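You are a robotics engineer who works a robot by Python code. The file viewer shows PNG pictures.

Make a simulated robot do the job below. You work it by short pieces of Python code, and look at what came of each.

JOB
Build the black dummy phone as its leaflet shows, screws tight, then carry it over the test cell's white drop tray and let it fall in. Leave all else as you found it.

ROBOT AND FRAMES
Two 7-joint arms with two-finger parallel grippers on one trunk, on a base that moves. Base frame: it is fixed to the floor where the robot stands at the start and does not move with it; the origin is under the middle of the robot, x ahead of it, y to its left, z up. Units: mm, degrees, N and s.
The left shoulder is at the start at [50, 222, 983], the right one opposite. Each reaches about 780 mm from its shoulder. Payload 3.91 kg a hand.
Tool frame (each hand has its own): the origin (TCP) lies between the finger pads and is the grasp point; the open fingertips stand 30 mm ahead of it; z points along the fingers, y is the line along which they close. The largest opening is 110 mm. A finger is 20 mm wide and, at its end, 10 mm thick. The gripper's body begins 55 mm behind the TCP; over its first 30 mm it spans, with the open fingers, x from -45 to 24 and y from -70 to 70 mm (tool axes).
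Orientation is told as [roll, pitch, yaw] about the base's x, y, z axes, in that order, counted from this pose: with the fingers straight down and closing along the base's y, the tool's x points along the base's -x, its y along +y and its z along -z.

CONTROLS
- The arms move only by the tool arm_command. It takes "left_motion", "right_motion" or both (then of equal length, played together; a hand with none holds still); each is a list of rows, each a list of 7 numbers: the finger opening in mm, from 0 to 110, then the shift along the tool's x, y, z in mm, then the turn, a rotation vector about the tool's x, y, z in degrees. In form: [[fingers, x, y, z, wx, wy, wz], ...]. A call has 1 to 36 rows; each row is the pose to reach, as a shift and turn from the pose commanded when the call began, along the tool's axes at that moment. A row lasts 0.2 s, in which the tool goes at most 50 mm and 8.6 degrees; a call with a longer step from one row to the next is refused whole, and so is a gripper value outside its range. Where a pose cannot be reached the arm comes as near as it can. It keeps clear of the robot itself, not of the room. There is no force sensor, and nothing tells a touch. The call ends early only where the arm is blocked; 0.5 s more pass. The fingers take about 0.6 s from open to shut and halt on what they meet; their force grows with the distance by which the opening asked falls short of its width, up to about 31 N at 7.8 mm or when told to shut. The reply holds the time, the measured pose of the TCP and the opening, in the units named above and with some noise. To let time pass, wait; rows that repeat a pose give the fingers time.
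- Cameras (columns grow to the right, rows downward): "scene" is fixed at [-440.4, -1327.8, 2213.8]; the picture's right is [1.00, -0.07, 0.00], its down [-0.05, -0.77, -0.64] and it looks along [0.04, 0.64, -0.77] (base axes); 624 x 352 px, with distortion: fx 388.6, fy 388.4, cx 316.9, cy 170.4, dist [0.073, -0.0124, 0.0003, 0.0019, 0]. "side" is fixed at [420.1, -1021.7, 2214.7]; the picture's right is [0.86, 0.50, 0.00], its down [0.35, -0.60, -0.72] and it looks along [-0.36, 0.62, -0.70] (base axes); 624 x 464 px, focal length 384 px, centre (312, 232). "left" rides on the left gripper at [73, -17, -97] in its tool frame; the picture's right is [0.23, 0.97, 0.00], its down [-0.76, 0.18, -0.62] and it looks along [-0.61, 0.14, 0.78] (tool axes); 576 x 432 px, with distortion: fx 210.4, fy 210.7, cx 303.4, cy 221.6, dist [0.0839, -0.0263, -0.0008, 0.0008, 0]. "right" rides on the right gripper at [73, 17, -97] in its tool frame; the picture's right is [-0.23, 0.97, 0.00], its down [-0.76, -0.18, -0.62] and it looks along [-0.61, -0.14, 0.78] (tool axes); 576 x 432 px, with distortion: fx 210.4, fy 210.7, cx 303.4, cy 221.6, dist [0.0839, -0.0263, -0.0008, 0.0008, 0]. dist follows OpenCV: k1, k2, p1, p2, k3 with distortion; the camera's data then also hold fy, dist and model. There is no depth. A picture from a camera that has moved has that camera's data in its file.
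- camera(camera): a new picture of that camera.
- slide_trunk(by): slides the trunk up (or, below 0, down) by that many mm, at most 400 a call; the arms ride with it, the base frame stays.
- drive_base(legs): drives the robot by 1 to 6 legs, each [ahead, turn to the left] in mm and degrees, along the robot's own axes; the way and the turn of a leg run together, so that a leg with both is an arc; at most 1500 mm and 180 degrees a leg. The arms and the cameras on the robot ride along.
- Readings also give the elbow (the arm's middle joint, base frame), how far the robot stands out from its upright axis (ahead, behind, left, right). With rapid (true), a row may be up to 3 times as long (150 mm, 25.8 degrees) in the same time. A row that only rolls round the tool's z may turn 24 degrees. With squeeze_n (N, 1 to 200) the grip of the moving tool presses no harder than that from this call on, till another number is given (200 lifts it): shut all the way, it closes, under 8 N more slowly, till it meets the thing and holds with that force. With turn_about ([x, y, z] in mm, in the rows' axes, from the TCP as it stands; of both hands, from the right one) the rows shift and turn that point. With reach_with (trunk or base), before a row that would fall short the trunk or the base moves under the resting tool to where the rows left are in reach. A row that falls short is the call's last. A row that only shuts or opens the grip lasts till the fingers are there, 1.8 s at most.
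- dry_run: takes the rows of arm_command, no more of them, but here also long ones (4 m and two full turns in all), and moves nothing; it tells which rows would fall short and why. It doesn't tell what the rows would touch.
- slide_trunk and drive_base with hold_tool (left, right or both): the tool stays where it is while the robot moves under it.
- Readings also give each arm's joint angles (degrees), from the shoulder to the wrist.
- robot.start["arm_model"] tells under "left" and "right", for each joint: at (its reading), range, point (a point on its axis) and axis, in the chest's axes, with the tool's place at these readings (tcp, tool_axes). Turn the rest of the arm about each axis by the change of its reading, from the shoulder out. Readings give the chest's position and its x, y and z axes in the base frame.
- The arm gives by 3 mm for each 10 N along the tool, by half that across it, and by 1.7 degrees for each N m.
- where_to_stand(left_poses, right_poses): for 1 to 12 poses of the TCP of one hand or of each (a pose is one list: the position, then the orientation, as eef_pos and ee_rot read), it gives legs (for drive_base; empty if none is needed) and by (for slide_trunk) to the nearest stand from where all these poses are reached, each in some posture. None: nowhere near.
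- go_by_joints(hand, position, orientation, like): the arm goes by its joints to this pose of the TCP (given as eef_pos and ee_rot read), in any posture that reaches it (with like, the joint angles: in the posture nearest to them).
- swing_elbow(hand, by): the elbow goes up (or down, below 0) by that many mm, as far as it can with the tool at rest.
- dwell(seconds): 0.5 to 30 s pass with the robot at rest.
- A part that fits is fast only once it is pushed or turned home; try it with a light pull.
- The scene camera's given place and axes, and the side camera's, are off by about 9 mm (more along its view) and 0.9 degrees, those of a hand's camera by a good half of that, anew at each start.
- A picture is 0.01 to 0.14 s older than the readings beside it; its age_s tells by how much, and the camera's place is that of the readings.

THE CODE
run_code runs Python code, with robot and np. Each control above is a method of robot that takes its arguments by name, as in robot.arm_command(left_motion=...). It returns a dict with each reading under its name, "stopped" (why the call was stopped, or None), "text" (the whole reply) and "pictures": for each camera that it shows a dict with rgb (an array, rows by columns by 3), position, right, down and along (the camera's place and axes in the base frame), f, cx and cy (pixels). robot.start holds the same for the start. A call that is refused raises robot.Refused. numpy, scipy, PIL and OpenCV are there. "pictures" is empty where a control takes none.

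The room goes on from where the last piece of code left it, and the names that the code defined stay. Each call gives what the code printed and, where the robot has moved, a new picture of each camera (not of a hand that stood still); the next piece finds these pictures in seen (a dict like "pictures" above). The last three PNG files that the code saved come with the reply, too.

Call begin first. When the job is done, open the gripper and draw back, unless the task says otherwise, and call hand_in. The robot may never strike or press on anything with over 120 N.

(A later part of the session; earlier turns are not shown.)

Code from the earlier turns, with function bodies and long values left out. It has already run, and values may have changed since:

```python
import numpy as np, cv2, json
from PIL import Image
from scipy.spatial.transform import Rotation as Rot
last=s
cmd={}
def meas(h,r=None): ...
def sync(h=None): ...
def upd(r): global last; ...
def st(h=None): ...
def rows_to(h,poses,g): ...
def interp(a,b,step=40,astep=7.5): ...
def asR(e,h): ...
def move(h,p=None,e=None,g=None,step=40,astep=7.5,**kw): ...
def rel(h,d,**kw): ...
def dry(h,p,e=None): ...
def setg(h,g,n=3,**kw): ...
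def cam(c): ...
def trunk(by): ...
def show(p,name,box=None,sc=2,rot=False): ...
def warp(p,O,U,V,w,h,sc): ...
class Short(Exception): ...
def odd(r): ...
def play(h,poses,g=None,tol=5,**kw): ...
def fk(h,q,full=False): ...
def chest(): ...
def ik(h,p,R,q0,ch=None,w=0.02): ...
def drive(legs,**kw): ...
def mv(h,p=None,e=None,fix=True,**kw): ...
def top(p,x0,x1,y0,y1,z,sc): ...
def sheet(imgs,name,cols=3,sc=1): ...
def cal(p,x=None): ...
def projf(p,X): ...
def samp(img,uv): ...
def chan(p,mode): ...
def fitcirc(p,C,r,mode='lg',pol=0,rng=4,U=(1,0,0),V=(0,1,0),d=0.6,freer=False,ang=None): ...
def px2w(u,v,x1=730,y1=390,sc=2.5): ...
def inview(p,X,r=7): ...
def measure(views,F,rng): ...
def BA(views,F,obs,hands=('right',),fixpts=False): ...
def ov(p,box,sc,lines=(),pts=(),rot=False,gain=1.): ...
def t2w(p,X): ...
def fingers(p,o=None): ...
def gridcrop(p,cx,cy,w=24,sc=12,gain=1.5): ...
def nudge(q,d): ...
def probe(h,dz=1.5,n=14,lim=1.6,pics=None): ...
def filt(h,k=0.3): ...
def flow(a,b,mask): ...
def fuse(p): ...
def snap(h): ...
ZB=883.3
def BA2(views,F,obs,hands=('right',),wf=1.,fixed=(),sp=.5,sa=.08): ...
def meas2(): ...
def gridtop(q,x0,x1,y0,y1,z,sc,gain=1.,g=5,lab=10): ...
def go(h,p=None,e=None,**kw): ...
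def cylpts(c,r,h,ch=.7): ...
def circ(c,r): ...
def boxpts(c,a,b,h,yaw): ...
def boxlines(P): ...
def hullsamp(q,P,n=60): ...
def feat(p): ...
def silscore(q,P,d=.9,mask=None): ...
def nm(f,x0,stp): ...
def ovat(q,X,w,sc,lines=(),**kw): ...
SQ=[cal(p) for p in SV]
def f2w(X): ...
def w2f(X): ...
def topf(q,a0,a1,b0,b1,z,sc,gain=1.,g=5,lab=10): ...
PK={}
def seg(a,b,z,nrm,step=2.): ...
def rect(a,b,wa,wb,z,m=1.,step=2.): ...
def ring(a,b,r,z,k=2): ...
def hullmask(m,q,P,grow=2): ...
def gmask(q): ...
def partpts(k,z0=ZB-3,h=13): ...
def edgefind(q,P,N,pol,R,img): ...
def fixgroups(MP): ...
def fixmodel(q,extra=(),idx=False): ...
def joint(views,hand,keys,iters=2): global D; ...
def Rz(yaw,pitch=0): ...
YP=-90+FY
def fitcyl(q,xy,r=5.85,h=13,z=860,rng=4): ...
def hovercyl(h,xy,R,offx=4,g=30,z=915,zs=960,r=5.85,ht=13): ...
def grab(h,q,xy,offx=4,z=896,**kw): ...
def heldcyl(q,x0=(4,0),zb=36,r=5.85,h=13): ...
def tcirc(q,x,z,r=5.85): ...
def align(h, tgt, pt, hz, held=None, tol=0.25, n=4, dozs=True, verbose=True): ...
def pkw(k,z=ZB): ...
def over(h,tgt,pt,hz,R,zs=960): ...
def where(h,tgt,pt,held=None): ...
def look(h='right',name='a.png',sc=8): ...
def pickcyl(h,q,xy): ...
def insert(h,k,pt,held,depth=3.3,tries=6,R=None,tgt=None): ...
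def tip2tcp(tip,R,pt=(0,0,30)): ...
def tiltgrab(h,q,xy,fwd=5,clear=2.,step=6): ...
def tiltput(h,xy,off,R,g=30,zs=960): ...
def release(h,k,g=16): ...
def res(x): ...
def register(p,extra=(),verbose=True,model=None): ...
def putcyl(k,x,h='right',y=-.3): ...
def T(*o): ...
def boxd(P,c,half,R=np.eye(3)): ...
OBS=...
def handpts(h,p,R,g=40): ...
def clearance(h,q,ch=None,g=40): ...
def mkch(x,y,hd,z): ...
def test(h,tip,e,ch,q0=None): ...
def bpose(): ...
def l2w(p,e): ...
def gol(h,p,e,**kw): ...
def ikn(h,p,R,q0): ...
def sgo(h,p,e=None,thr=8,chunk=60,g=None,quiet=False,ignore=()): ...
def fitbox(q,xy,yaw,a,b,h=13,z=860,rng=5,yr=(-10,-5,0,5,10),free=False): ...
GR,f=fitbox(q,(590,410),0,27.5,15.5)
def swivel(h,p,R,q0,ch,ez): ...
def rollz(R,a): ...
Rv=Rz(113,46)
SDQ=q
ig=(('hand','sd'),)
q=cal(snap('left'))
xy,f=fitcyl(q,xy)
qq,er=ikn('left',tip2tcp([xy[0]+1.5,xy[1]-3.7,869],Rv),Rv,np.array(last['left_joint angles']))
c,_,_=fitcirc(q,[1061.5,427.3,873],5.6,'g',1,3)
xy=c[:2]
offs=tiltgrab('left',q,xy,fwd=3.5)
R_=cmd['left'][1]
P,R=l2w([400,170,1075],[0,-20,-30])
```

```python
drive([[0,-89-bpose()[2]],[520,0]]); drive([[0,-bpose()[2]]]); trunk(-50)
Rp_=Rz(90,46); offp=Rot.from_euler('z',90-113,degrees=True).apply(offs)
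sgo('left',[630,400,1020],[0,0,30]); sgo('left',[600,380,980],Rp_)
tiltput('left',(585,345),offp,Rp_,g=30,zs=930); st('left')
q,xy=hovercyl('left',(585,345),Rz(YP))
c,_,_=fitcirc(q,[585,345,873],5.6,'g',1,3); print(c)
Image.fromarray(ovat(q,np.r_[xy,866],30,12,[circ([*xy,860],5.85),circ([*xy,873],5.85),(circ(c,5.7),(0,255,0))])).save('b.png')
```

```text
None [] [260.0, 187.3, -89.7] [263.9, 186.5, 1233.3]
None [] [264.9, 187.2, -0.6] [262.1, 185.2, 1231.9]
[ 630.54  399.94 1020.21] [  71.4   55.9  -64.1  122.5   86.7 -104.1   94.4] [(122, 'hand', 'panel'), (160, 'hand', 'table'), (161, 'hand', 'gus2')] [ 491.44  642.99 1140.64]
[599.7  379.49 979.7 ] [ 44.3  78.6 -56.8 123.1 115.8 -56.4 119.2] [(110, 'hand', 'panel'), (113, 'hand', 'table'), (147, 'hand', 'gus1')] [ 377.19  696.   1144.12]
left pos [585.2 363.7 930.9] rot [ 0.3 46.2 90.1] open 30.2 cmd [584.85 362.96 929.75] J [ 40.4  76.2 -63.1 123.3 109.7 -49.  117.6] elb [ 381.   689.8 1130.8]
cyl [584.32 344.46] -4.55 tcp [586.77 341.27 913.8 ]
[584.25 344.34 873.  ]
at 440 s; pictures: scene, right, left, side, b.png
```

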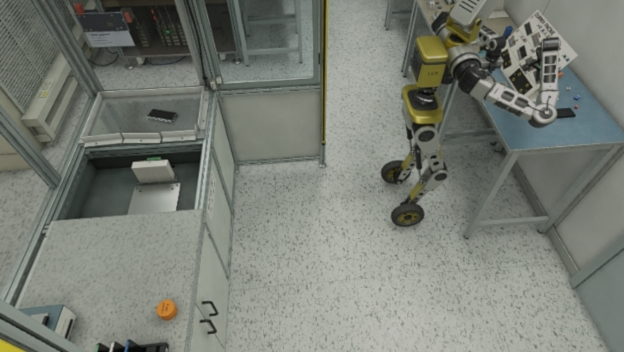

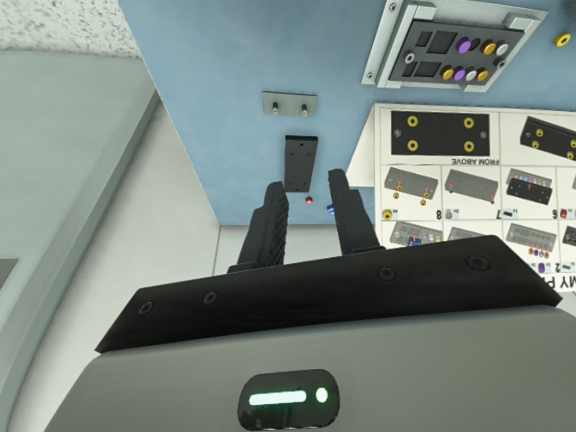

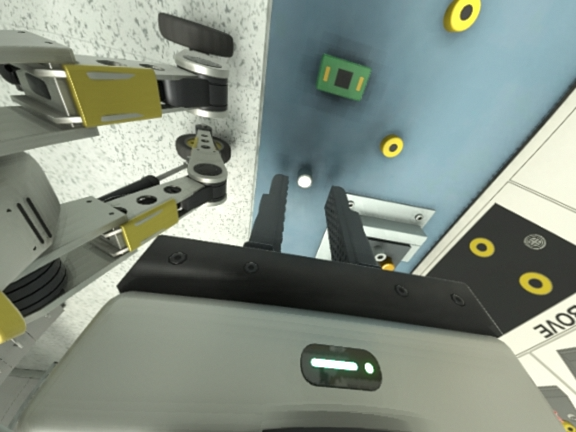

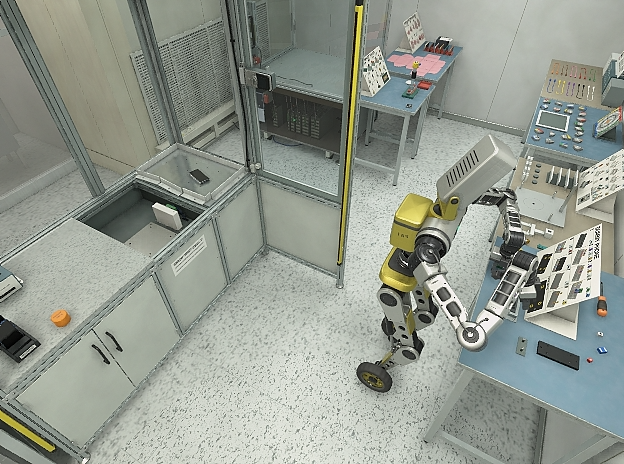

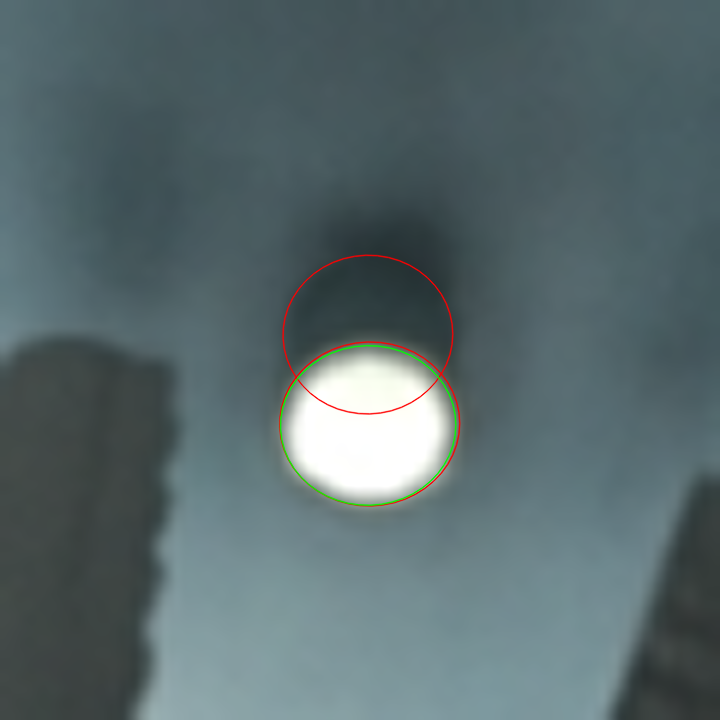

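```python
go('right',[620,-90,1100],[0,-15,0])
q,x,xt=pickcyl('left',q,xy)
Image.fromarray(ovat(q,t2w(q,[4,0,30]),30,12,[tcirc(q,x,36),tcirc(q,x,23),(tcirc(q,xt,23),(0,255,0))],gain=1.5)).save('b.png')
assert abs(x[0]-4)<1.5 and 9.5<last['left_opening']<11.5
print(putcyl('F2',(x[0]+xt[0])/2,'left',.25))
```

```text
opening 10.4
zb 37.8 sil [4.12 0.46] top [ 3.45  1.12 23.  ] 10.4
 aligned [0.07 0.52 0.63]
  at [ 0.07 -0.28 -0.97] cmd [ 0.33  0.48 -2.44] rot [ -0.2   -0.07 -89.17] [-0.2, -0.1, -89.2] 10.6
 aligned [ 0.04  0.05 -0.78]
  at [ 0.26 -0.29 -2.19] cmd [ 0.36  0.5  -3.22] rot [ -0.11  -0.09 -89.2 ] [-0.2, -0.1, -89.2] 10.6
  at [ 0.34 -0.31 -3.27] cmd [ 0.36  0.5  -5.64] rot [ -0.14  -0.07 -89.15] [-0.1, 0.0, -89.2] 10.6
True
at 457 s; pictures: scene, right, left, side, b.png, a.png
```

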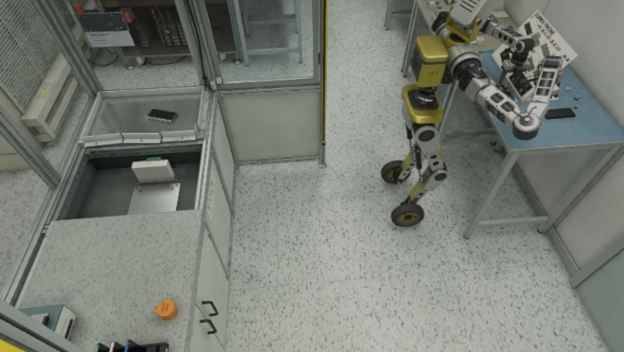

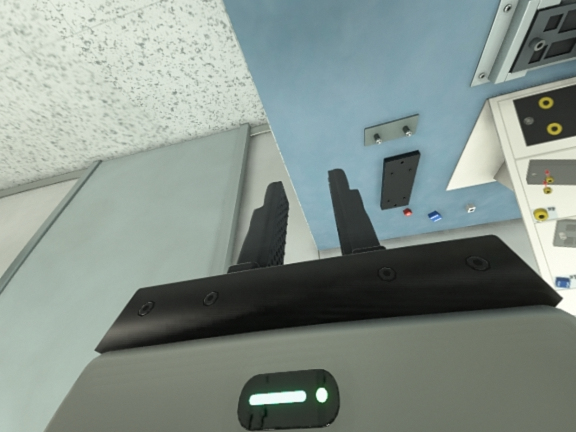

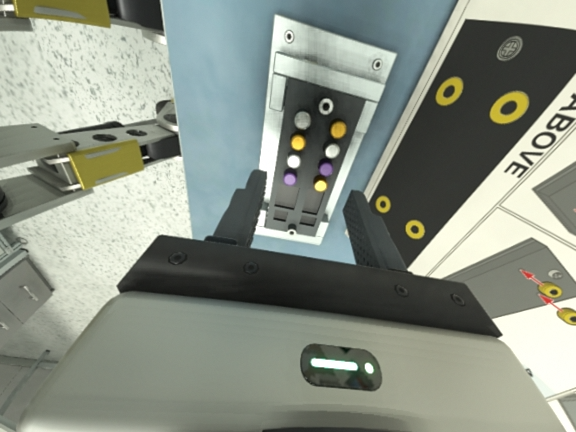

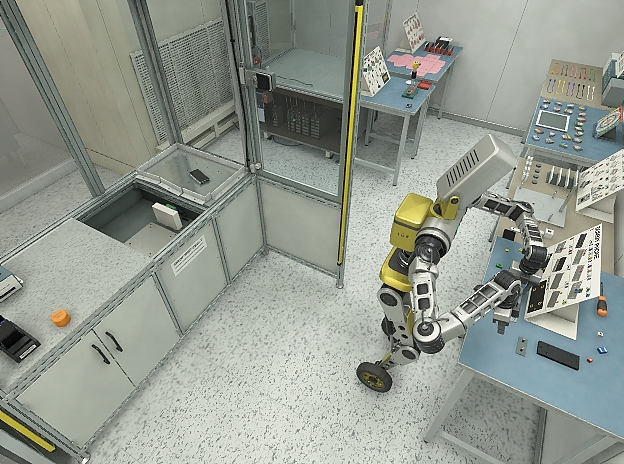

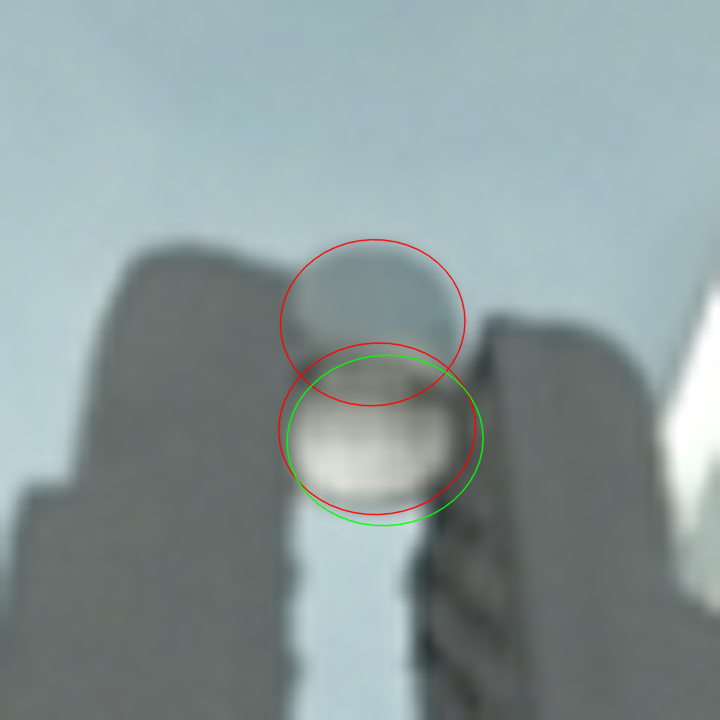

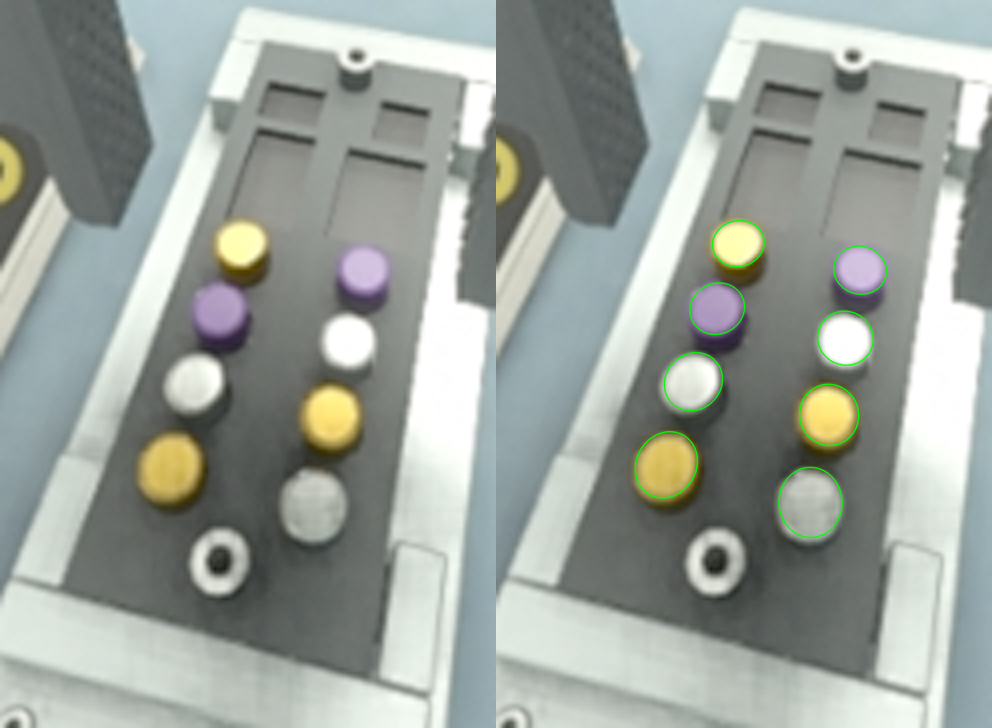

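```python
def hoverbox(h,xy,yaw,a,b,g,ty,z=918,offx=0,pitch=0,zs=960):
    # box long axis a along yaw ; ty = tool yaw relative to box yaw
    R=Rz(yaw+ty,pitch); t=tip2tcp([*xy,z-30],R)
    if cmd[h][0][2]<zs-1: go(h,[*cmd[h][0][:2],zs])
    go(h,[*t[:2],max(zs,t[2])],R,g=g); go(h,t,R,step=20)
    q=cal(snap(h)); x,f=fitbox(q,xy,yaw,a,b,12.8,rng=3,yr=(-4,0,4)); print('box',x,round(f,2),'tcp',q['tcp'][0]); return q,x
def zavg(h,n=4):
    # true z minus commanded z, averaged over small moves
    e=[]
    for i in range(n):
        rel(h,[0,0,-.5]); p=snap(h); e.append(p['tcp'][0]-cmd[h][0])
    print('z offs',np.array(e)[:,2]); return np.mean(e,0)
q,x=hoverbox('left',GR[:2],GR[2],27.5,15.5,32,0)
move('left',None,Rz(x[2])); d=x[:2]-q['tcp'][0][:2]; rel('left',[*d,-10],step=6); e=zavg('left')
rel('left',[0,0,900.0-e[2]-cmd['left'][0][2]],step=3); q1=cal(snap('left'))
setg('left',0,2); print(last['left_opening']); q2=cal(snap('left')); rel('left',[0,0,40],step=10); q3=cal(snap('left'))
def tbox(q,x,a,b,h=12.8,pitch=0):
    P=boxpts([0,0,-h],a,b,h,0); P=P@Rot.from_euler('y',pitch,degrees=True).as_matrix().T
    return t2w(q,P+np.array(x[:3]))
def heldbox(q,a,b,zb,x0=0,pitch=0):
    m=gmask(q)*0
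    x,f=nm(lambda x:-silscore(q,tbox(q,[x[0],x[1],zb],a,b,pitch=pitch)),[x0,0],.5); return np.r_[x,zb]
xh=heldbox(q3,27.5,15.5,40); print(xh)
sheet([ovat(k,t2w(k,[0,0,34]),36,9,boxlines(tbox(k,xh,27.5,15.5)) if k is q3 else (),gain=1.4) for k in(q1,q3)],'a.png',2)
```

```text
box [590.48 410.85  -0.58] -5.3 tcp [590.55 411.62 917.88]
z offs [-0.37 -0.6  -0.1   0.4 ]
14.8
[ 0.47 -0.09 40.  ]
at 466 s; pictures: scene, left, side, a.png
```

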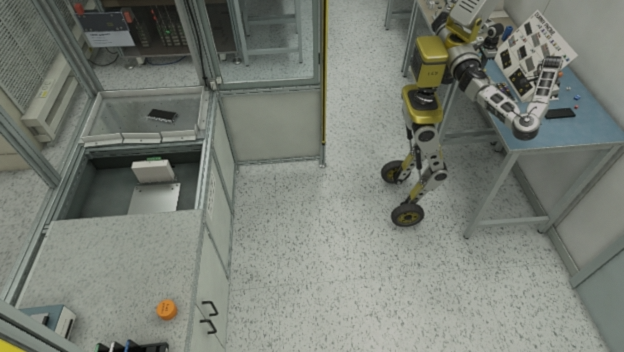

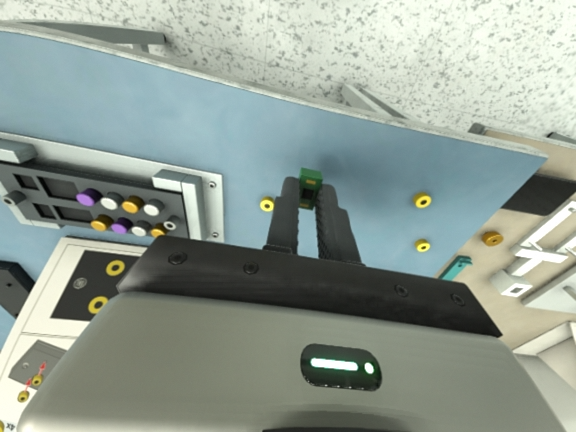

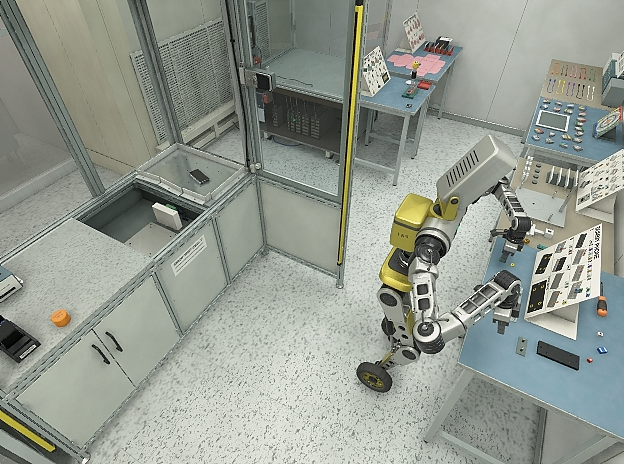

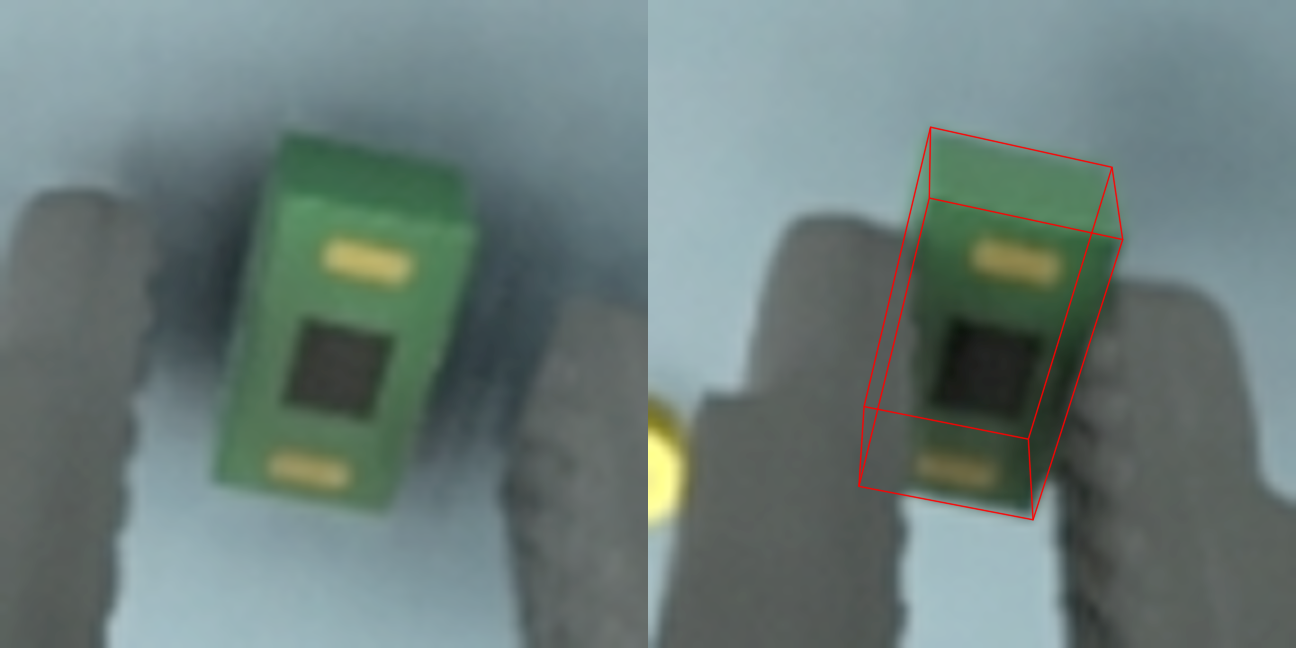

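```python
pt=np.array([xh[0],.1,40]); held=boxpts([pt[0],0,27],28,16,13,0)
ok,q=insert('left','green',pt,held); print(ok)
Image.fromarray(ovat(q,pkw('green'),40,9,[(f2w(boxpts([PK['green'][0],PK['green'][1],ZB],16.6,28.7,0,0)[[0,1,2,3,0]]),(0,255,0))],gain=1.6)).save('b.png')
if ok: release('left','green',19); go('left',[*f2w([0,-10,0])[:2],955],g=60); look('left')
```

```text
aligned [0.49 0.6  0.16]
  at [-0.22 -0.16 -2.31] cmd [-0.35  1.37 -1.78] rot [ -0.39  -0.02 -89.42] [-0.4, 0.0, -89.5] 14.8
  at [-0.29 -0.13 -3.67] cmd [-0.35  1.37 -4.07] rot [ -0.28   0.02 -89.39] [-0.3, 0.1, -89.4] 14.8
True
at 478 s; pictures: scene, left, side, b.png, a.png
```

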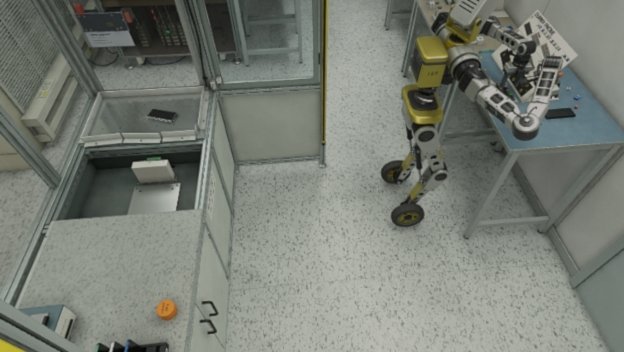

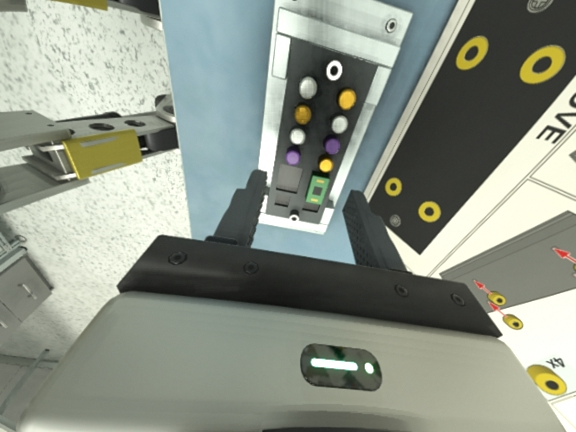

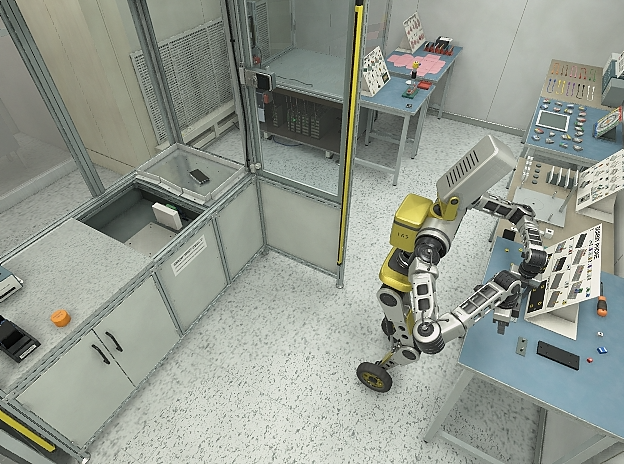

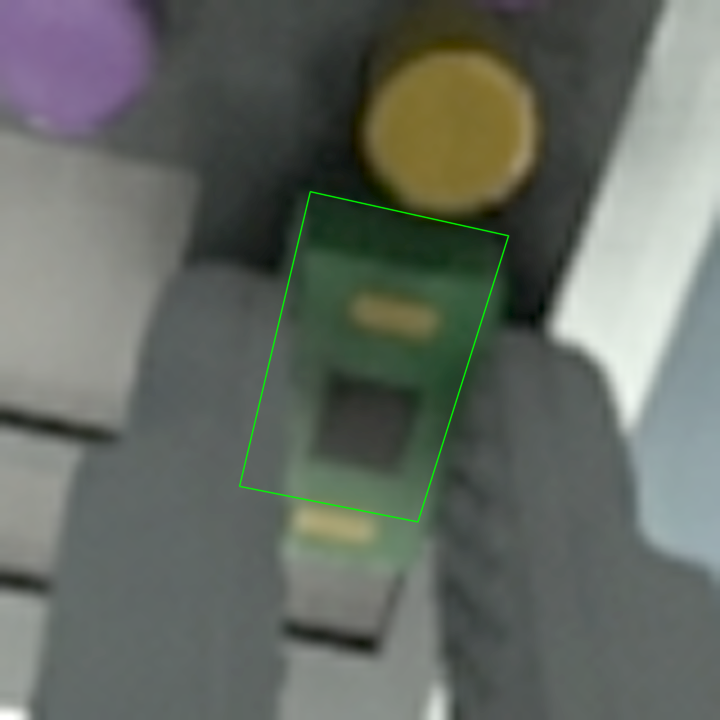

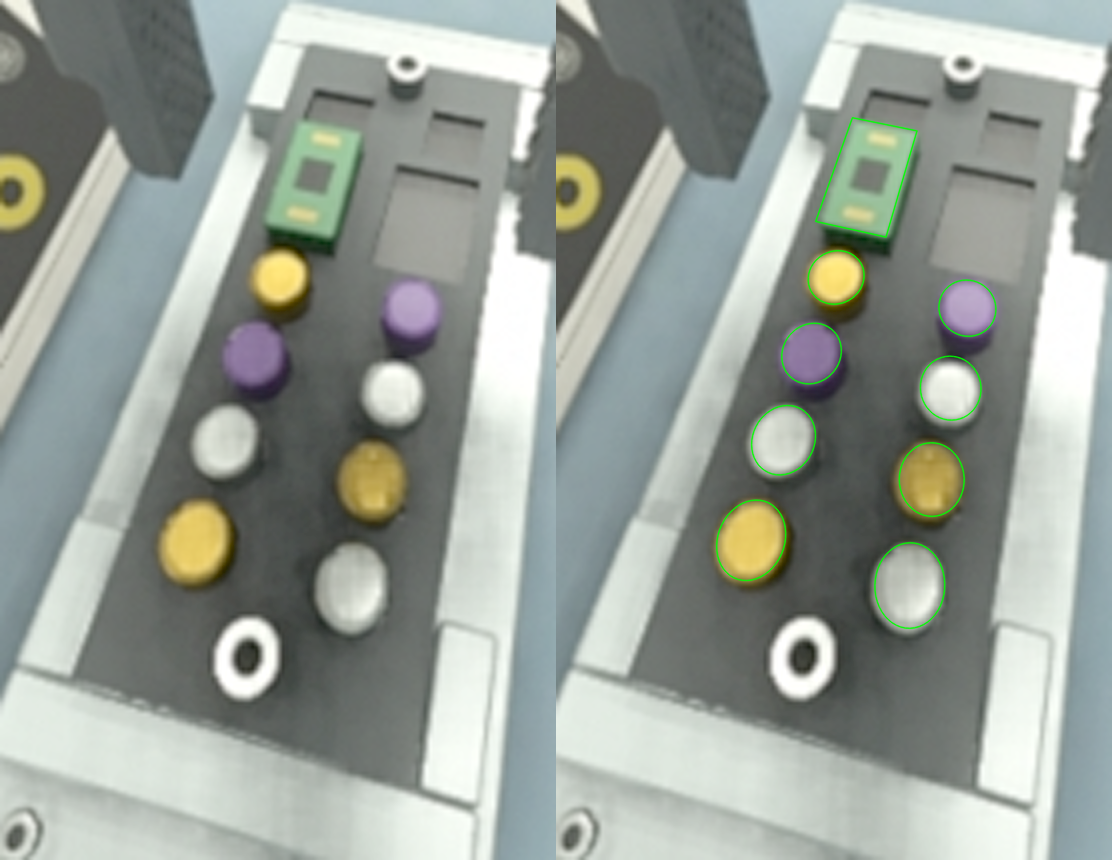

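```python
go('left',[640,330,1050],[0,-10,-40],g=30)
def tuck():
    gol('left',[400,170,1120],[0,-20,-30]); gol('right',[400,-150,1120],[0,-20,20])
    for h in('left','right'): upd(robot.swing_elbow(hand=h,by=-100))
    sync(); print(last['stands out'],last['left_elbow'],last['right_elbow'])
tuck(); trunk(1235-last['chest position'][2])
drive([[0,88-bpose()[2]],[-170,0]]); drive([[0,70-bpose()[2]]])
ims=[]; FAR={}
for k,xy,a,b in(('white',(1003,245),15.2,11.2),('blue',(1013,173),25.2,19.2)):
    x,f=fitbox(SDQ,xy,0,a,b,12.8,rng=5,yr=range(-90,90,10)); FAR[k]=x; print(k,x,f); ims.append(ovat(SDQ,[*x[:2],866],25,10,boxlines(boxpts([*x[:2],860],a,b,12.8,x[2]))))
x,f=fitbox(SQ[4],(974,98),0,12.2,12.2,12.8,rng=5,yr=range(-40,50,10)); FAR['red']=x; print(x,f); ims.append(ovat(SQ[4],[*x[:2],866],25,10,boxlines(boxpts([*x[:2],860],12.2,12.2,12.8,x[2]))))
sheet(ims,'a.png',3); st()
```

```text
[436.0, 293.0, 477.0, 471.0] [540.0, 590.1, 1110.8] [541.6, -217.9, 1130.5]
None [] [259.2, 7.1, 87.6] [256.9, 7.7, 1234.8]
None [] [252.4, 10.8, 70.8] [256.2, 9.7, 1235.9]
white [1002.45  240.72    5.12] -4.771724885114327
blue [1012.97  168.75   35.75] -5.782448698899191
[975.85  98.37 -45.5 ] -7.937343230305812
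left pos [ 229.4  448.4 1169.8] rot [  0.2 -20.   40.1] open 29.8 cmd [ 229.4  448.4 1169.8] J [  67.5   40.7  -37.2  121.9   79.2 -115.3   36. ] elb [ -39.3  403.7 1159.3]
right pos [ 530.   337.5 1167.9] rot [ -0.3 -20.   90.7] open 30.1 cmd [ 530.   337.5 1167.9] J [  72.6   39.1  -44.9  123.6 -102.   114.6 -128.6] elb [ 728.1  149.6 1174.9]
at 492 s; pictures: scene, right, left, side, a.png
```

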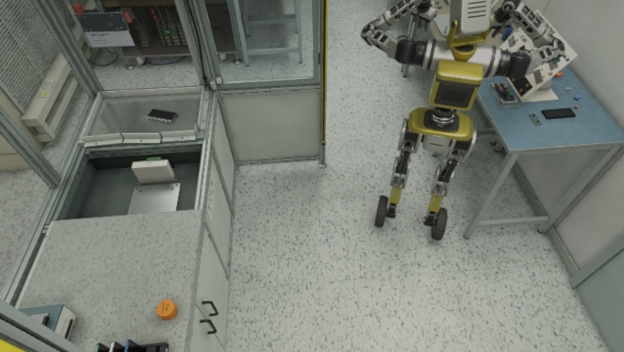

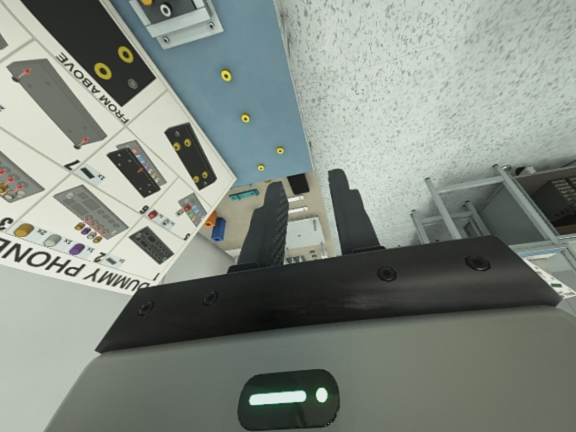

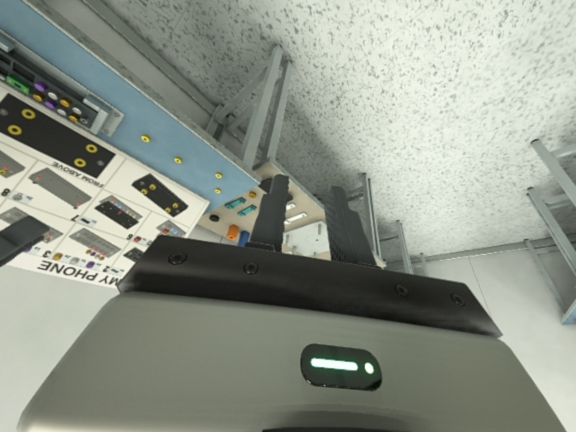

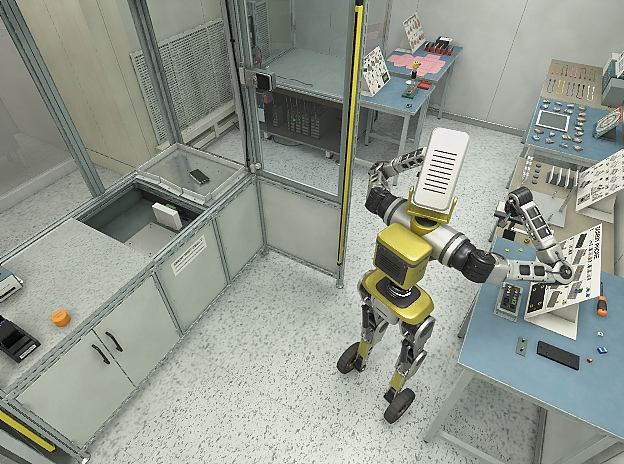

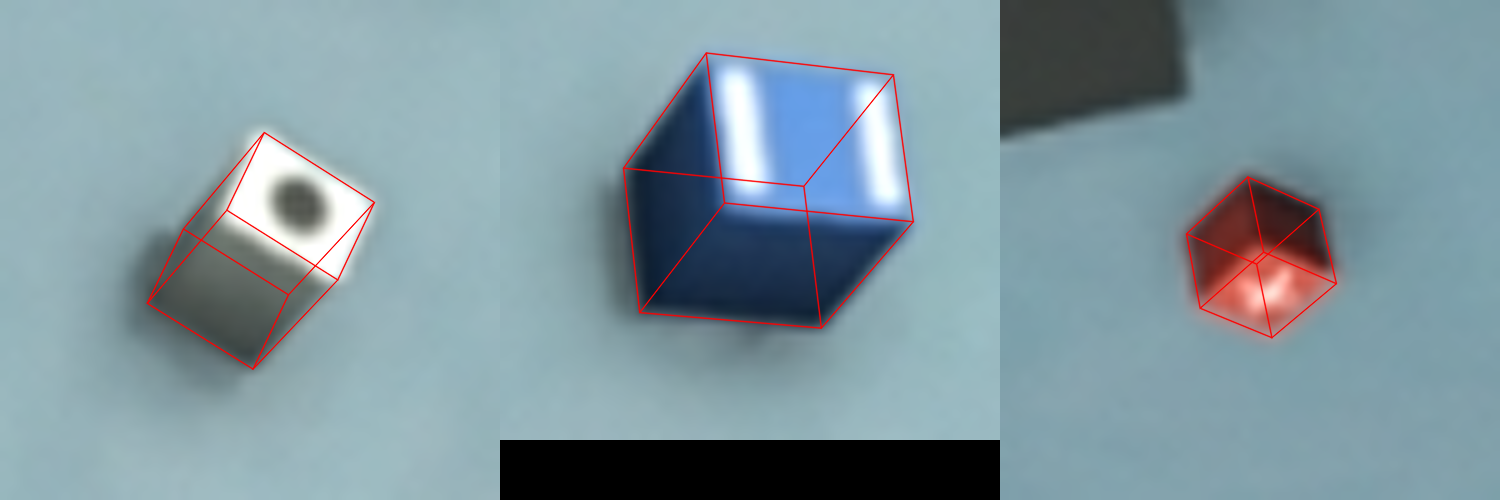

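```python
OBS['sd']=(np.array([1002,386,876.]),np.array([17,56,17.]),np.eye(3))
sgo('right',[680,250,1130],[0,-10,80],quiet=1); sgo('right',[760,80,1100],[0,-8,60],quiet=1)
upd(robot.slide_trunk(by=-60)); sync()
DIM={'red':(12.2,12.2),'blue':(25.2,19.2),'white':(15.2,11.2)}
def fetch(k,ty,pitch,g,dest,dyaw):
    x=FAR[k]; a,b=DIM[k]; R=Rz(x[2]+ty,pitch)
    sgo('right',tip2tcp([min(x[0],960),min(x[1],100),950],R),R,g=g,quiet=1); sgo('right',tip2tcp([*x[:2],950],R),R,quiet=1); sgo('right',tip2tcp([*x[:2],895],R),R)
    q=cal(snap('right')); x,f=fitbox(q,x[:2],x[2],a,b,12.8,rng=4,yr=(-5,0,5)); print(k,x,f)
    im=ovat(q,[*x[:2],866],30,8,boxlines(boxpts([*x[:2],860],a,b,12.8,x[2])))
    assert f<-4 and np.hypot(*(x[:2]-FAR[k][:2]))<6
    off=tiltgrab('right',q,x[:2],fwd=2); rel('right',[0,0,50],step=15)
    sgo('right',[min(x[0],960),min(x[1],100),970],R,quiet=1)
    R2=Rz(dyaw,pitch); off=Rot.from_euler('z',dyaw-(FAR[k][2]+ty),degrees=True).apply(off)
    sgo('right',np.r_[dest,920]+off,R2); tiltput('right',dest,off,R2,g=g,zs=930)
    q=cal(snap('right')); x2,f=fitbox(q,dest,dyaw-ty,a,b,12.8,rng=3,yr=(-5,0,5)); print('staged',x2,f); STG[k]=x2
    return [im,ovat(q,[*x2[:2],866],30,8,boxlines(boxpts([*x2[:2],860],a,b,12.8,x2[2])))]
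STG={}
ims=fetch('red',90,-15,30,(780,-95),0)
ims+=fetch('blue',0,-25,38,(835,-40),0)
sheet(ims,'a.png',4)
```

```text
[969.59  92.89 923.89] [  58.4  101.5  -79.5   83.9  -83.8   55.2 -171. ] [(62, 'hand', 'table'), (70, 'fore', 'panel'), (75, 'hand', 'panel')] [ 750.63 -143.96 1202.54]
red [974.72  99.31 -42.74] -6.954559639029911
opening 12.1
[774.57 -95.89 953.34] [  27.7  146.6  -94.1  135.2 -103.8   19.1 -104.3] [(91, 'hand', 'table'), (155, 'wrist', 'table'), (193, 'hand', 'panel')] [ 614.87 -181.2  1390.71]
staged [779.73 -96.34 -88.93] -7.2603729275888655
[1002.68  161.03  921.74] [  17.7   92.9  -38.6   78.   -94.1   47.  -153.5] [(31, 'fore', 'panel'), (38, 'wrist', 'panel'), (51, 'hand', 'gus2')] [ 767.4  -101.41 1187.97]
blue [1012.5   167.54   36.09] -4.898298750023184
opening 18.8
[824.84 -39.34 954.35] [  31.1  137.5  -83.6  133.4 -125.    32.4  -78.6] [(91, 'hand', 'table'), (136, 'hand', 'panel'), (150, 'wrist', 'table')] [ 650.61 -185.97 1358.53]
staged [835.57 -38.68   0.44] -5.159158936003842
at 537 s; pictures: scene, right, left, side, a.png
```

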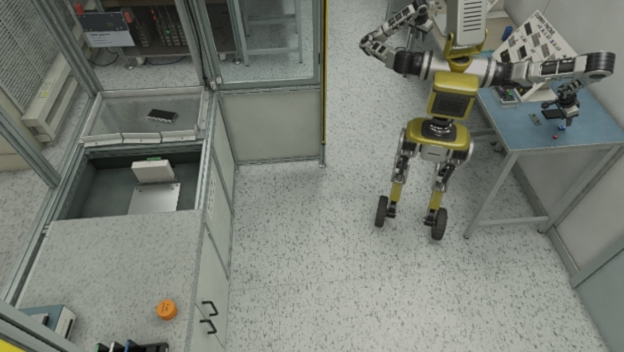

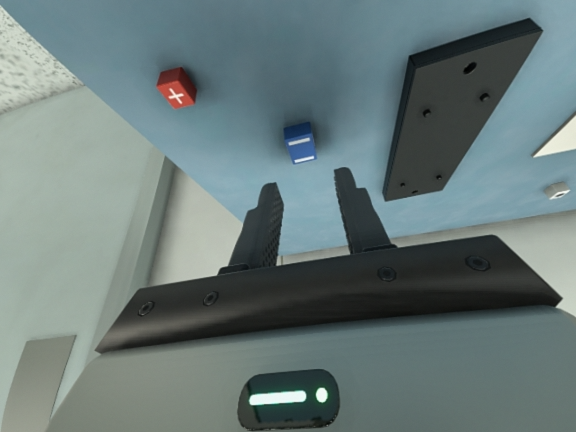

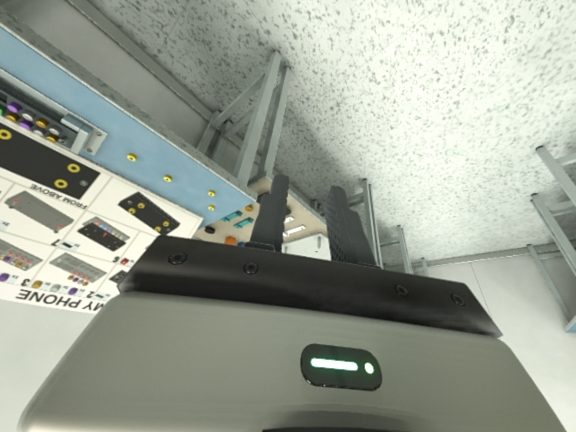

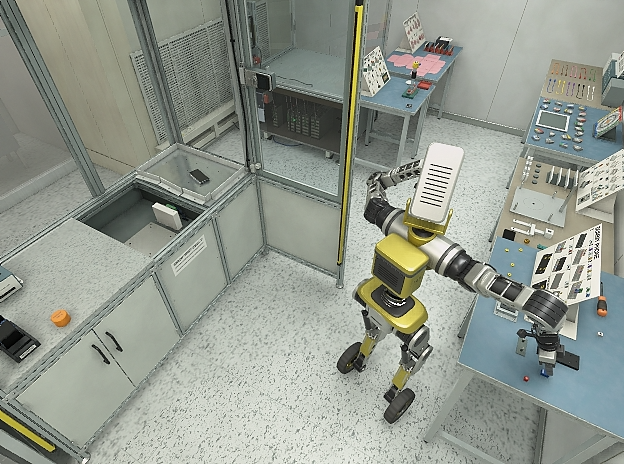

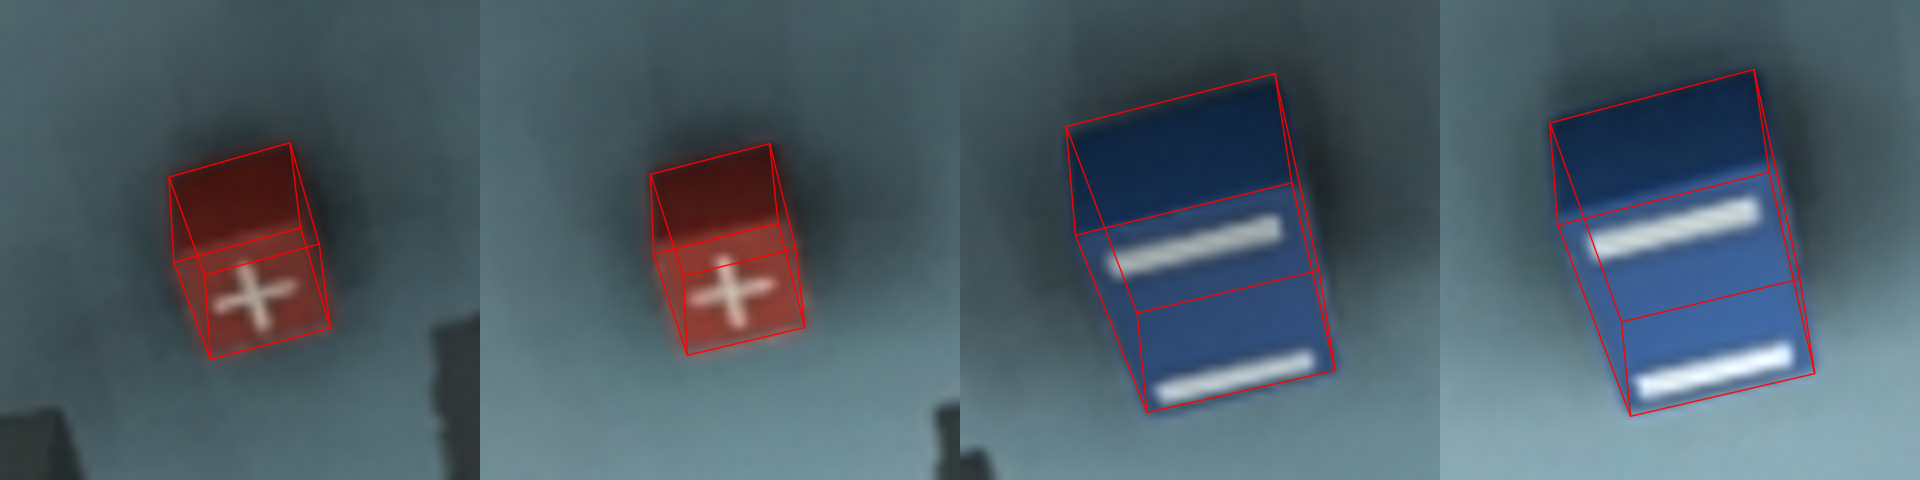

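```python
sgo('right',[880,-30,980],Rz(-40,0),quiet=1); sgo('right',[930,20,980],Rz(-85,25),quiet=1)
ims=fetch('white',-90,30,32,(790,-40),-90); sheet(ims,'a.png',2)
```

```text
[1004.12  226.15  920.84] [ 45.1  71.4 -40.4  43.4 -76.7  69.7 -63.8] [(35, 'hand', 'gus2'), (36, 'hand', 'wall'), (55, 'fore', 'panel')] [ 772.81  -26.25 1116.08]
white [1001.42  240.39    6.82] -6.5705987300712225
opening 15.0
[789.99 -54.11 953.18] [  47.   141.7 -102.6  116.6  -21.5   34.2  -97.4] [(88, 'hand', 'table'), (143, 'wrist', 'table'), (180, 'hand', 'panel')] [ 615.25 -237.81 1328.91]
staged [790.64 -41.53   0.6 ] -6.247072487544147
at 564 s; pictures: scene, right, side, a.png
```

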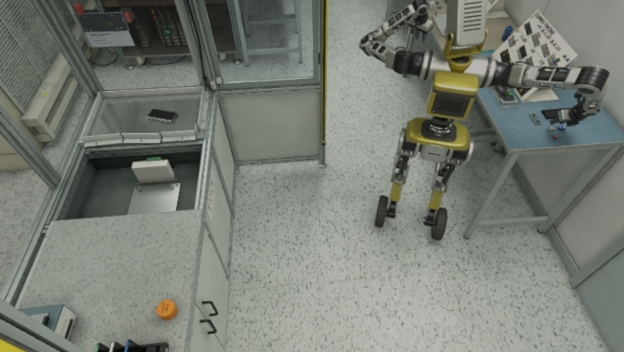

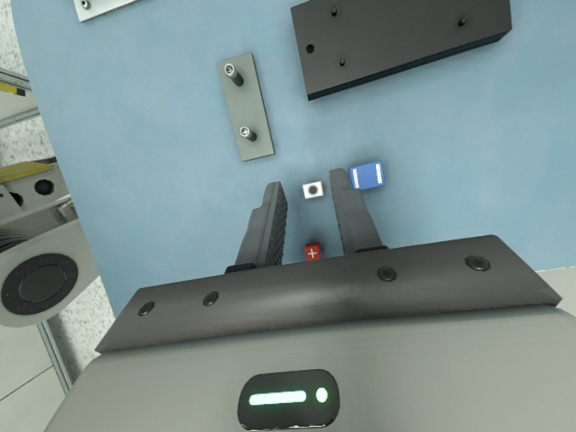

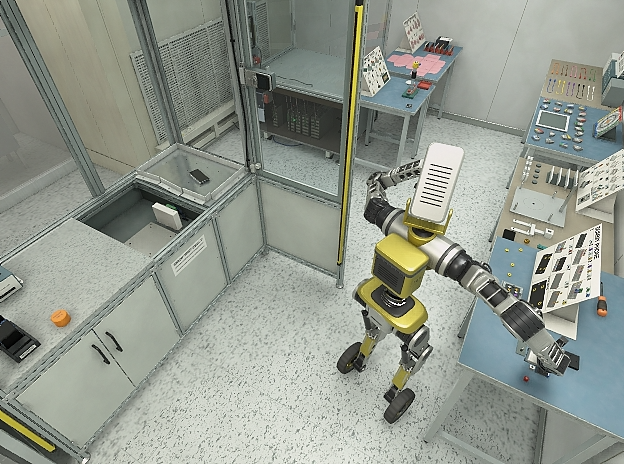

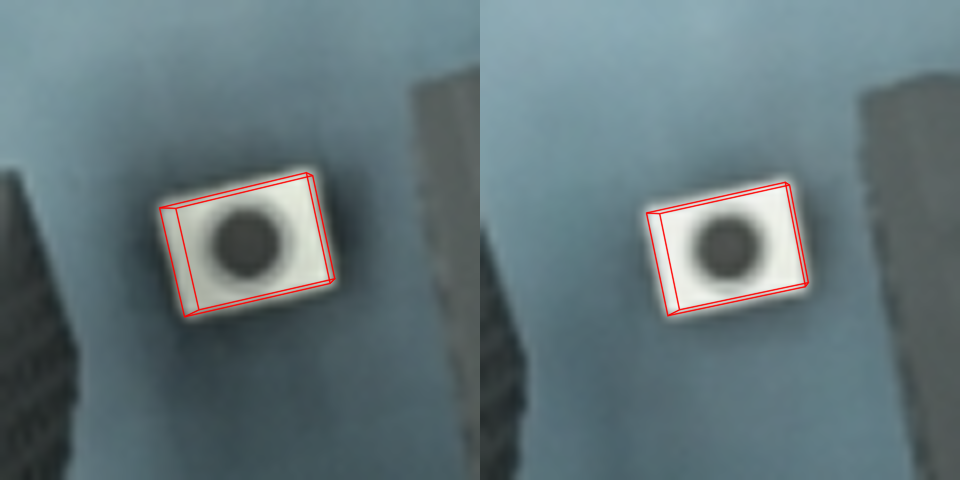

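```python
sgo('right',[800,-20,1020],Rz(-50,0),quiet=1); sgo('right',[770,40,1070],Rz(0,-5))
trunk(1235-last['chest position'][2])
drive([[0,82-bpose()[2]],[150,0]],hold_tool='right'); st()
drive([[0,-bpose()[2]]],hold_tool='right'); st()
```

```text
[ 770.18   40.12 1070.  ] [  46.8  134.9  -52.9  129.   -69.9   73.3 -107.6] [(77, 'hand', 'panel'), (131, 'wrist', 'panel'), (156, 'hand', 'gus2')] [ 647.34 -218.44 1325.76]
None [] [260.7, 39.8, 81.7] [260.5, 43.5, 1231.1]
left pos [ 149.7  468.4 1164.2] rot [  0.2 -19.9  51.5] open 29.8 cmd [ 149.7  468.4 1164.2] J [  67.2   40.7  -37.1  121.9   79.  -115.2   35.9] elb [-104.1  368.4 1155.2]
right pos [ 771.2   38.3 1123.5] rot [ 0.  -4.8  0.2] open 31.9 cmd [ 771.2   38.3 1123.5] J [  97.2  146.8  -71.5  130.9  -84.3  108.8 -114.9] elb [ 630.3 -199.3 1207.1]
None [] [259.6, 39.9, -1.1] [261.3, 44.2, 1236.8]
left pos [ 668.   203.8 1164.4] rot [  0.2 -19.9 -31.7] open 29.8 cmd [ 668.   203.8 1164.4] J [  66.1   40.9  -37.3  122.4   78.2 -114.7   35.7] elb [ 540.3  442.6 1156.9]
right pos [ 769.4   27.5 1123.2] rot [-0.2 -5.  -1.3] open 31.9 cmd [ 769.4   27.5 1123.2] J [  92.6    8.4  -78.8   71.3  -96.    99.5 -118. ] elb [ 602.5 -207.2 1255.5]
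at 589 s; pictures: scene, right, left, side
```

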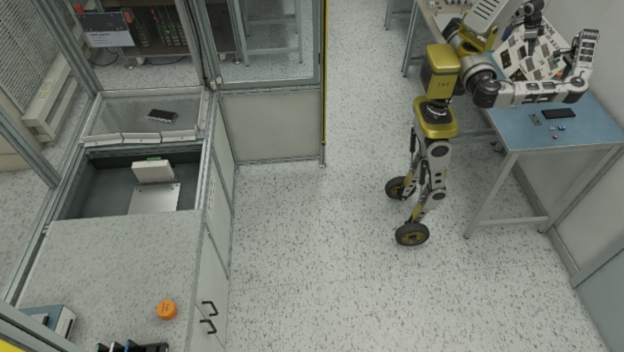

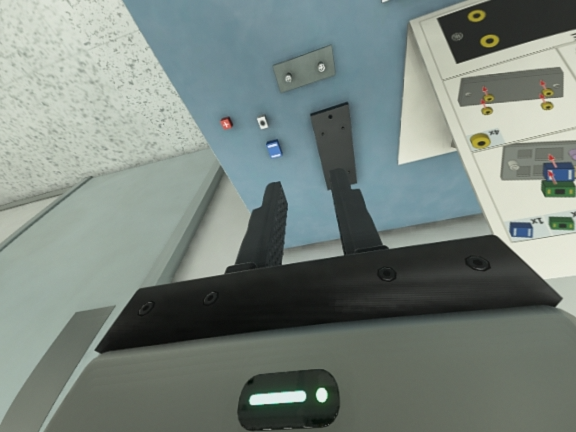

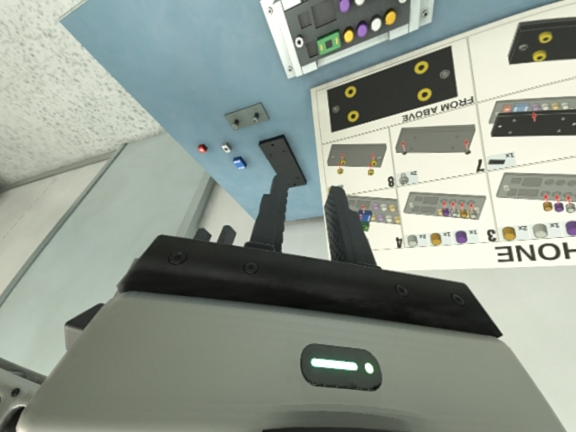

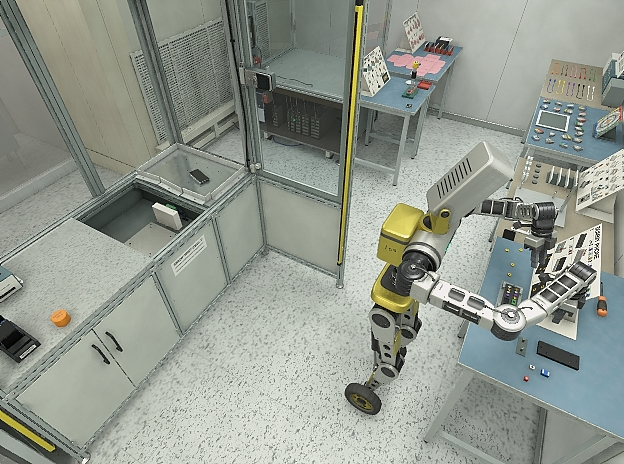

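```python
gol('right',[400,-150,1170],[0,-20,20]); upd(robot.swing_elbow(hand='right',by=-100)); sync(); print(last['stands out'],last['right_elbow'])
drive([[0,85-bpose()[2]],[125,0]]); drive([[0,-bpose()[2]]])
gol('left',[380,330,1150],[0,-15,-20]); trunk(1180-last['chest position'][2]); st()
```

```text
[436.0, 293.0, 479.0, 471.0] [530.8, -360.6, 1172.7]
None [] [275.5, 169.7, 83.2] [273.7, 166.5, 1235.1]
None [] [272.6, 172.6, 0.4] [273.7, 166.4, 1235.1]
left pos [ 653.6  505.9 1091.6] rot [  0.  -15.  -19.9] open 29.8 cmd [ 653.6  505.9 1091.6] J [ 63.5  79.9 -41.6 120.5  92.5 -97.2  19. ] elb [ 388.4  680.5 1164.2]
right pos [ 675.    15.1 1111.1] rot [  0.1 -20.4  20.4] open 31.9 cmd [ 675.    15.1 1111.1] J [  70.6   39.7  -44.   124.  -103.1  113.9 -129.8] elb [ 555.9 -235.4 1116.3]
at 603 s; pictures: scene, right, left, side
```

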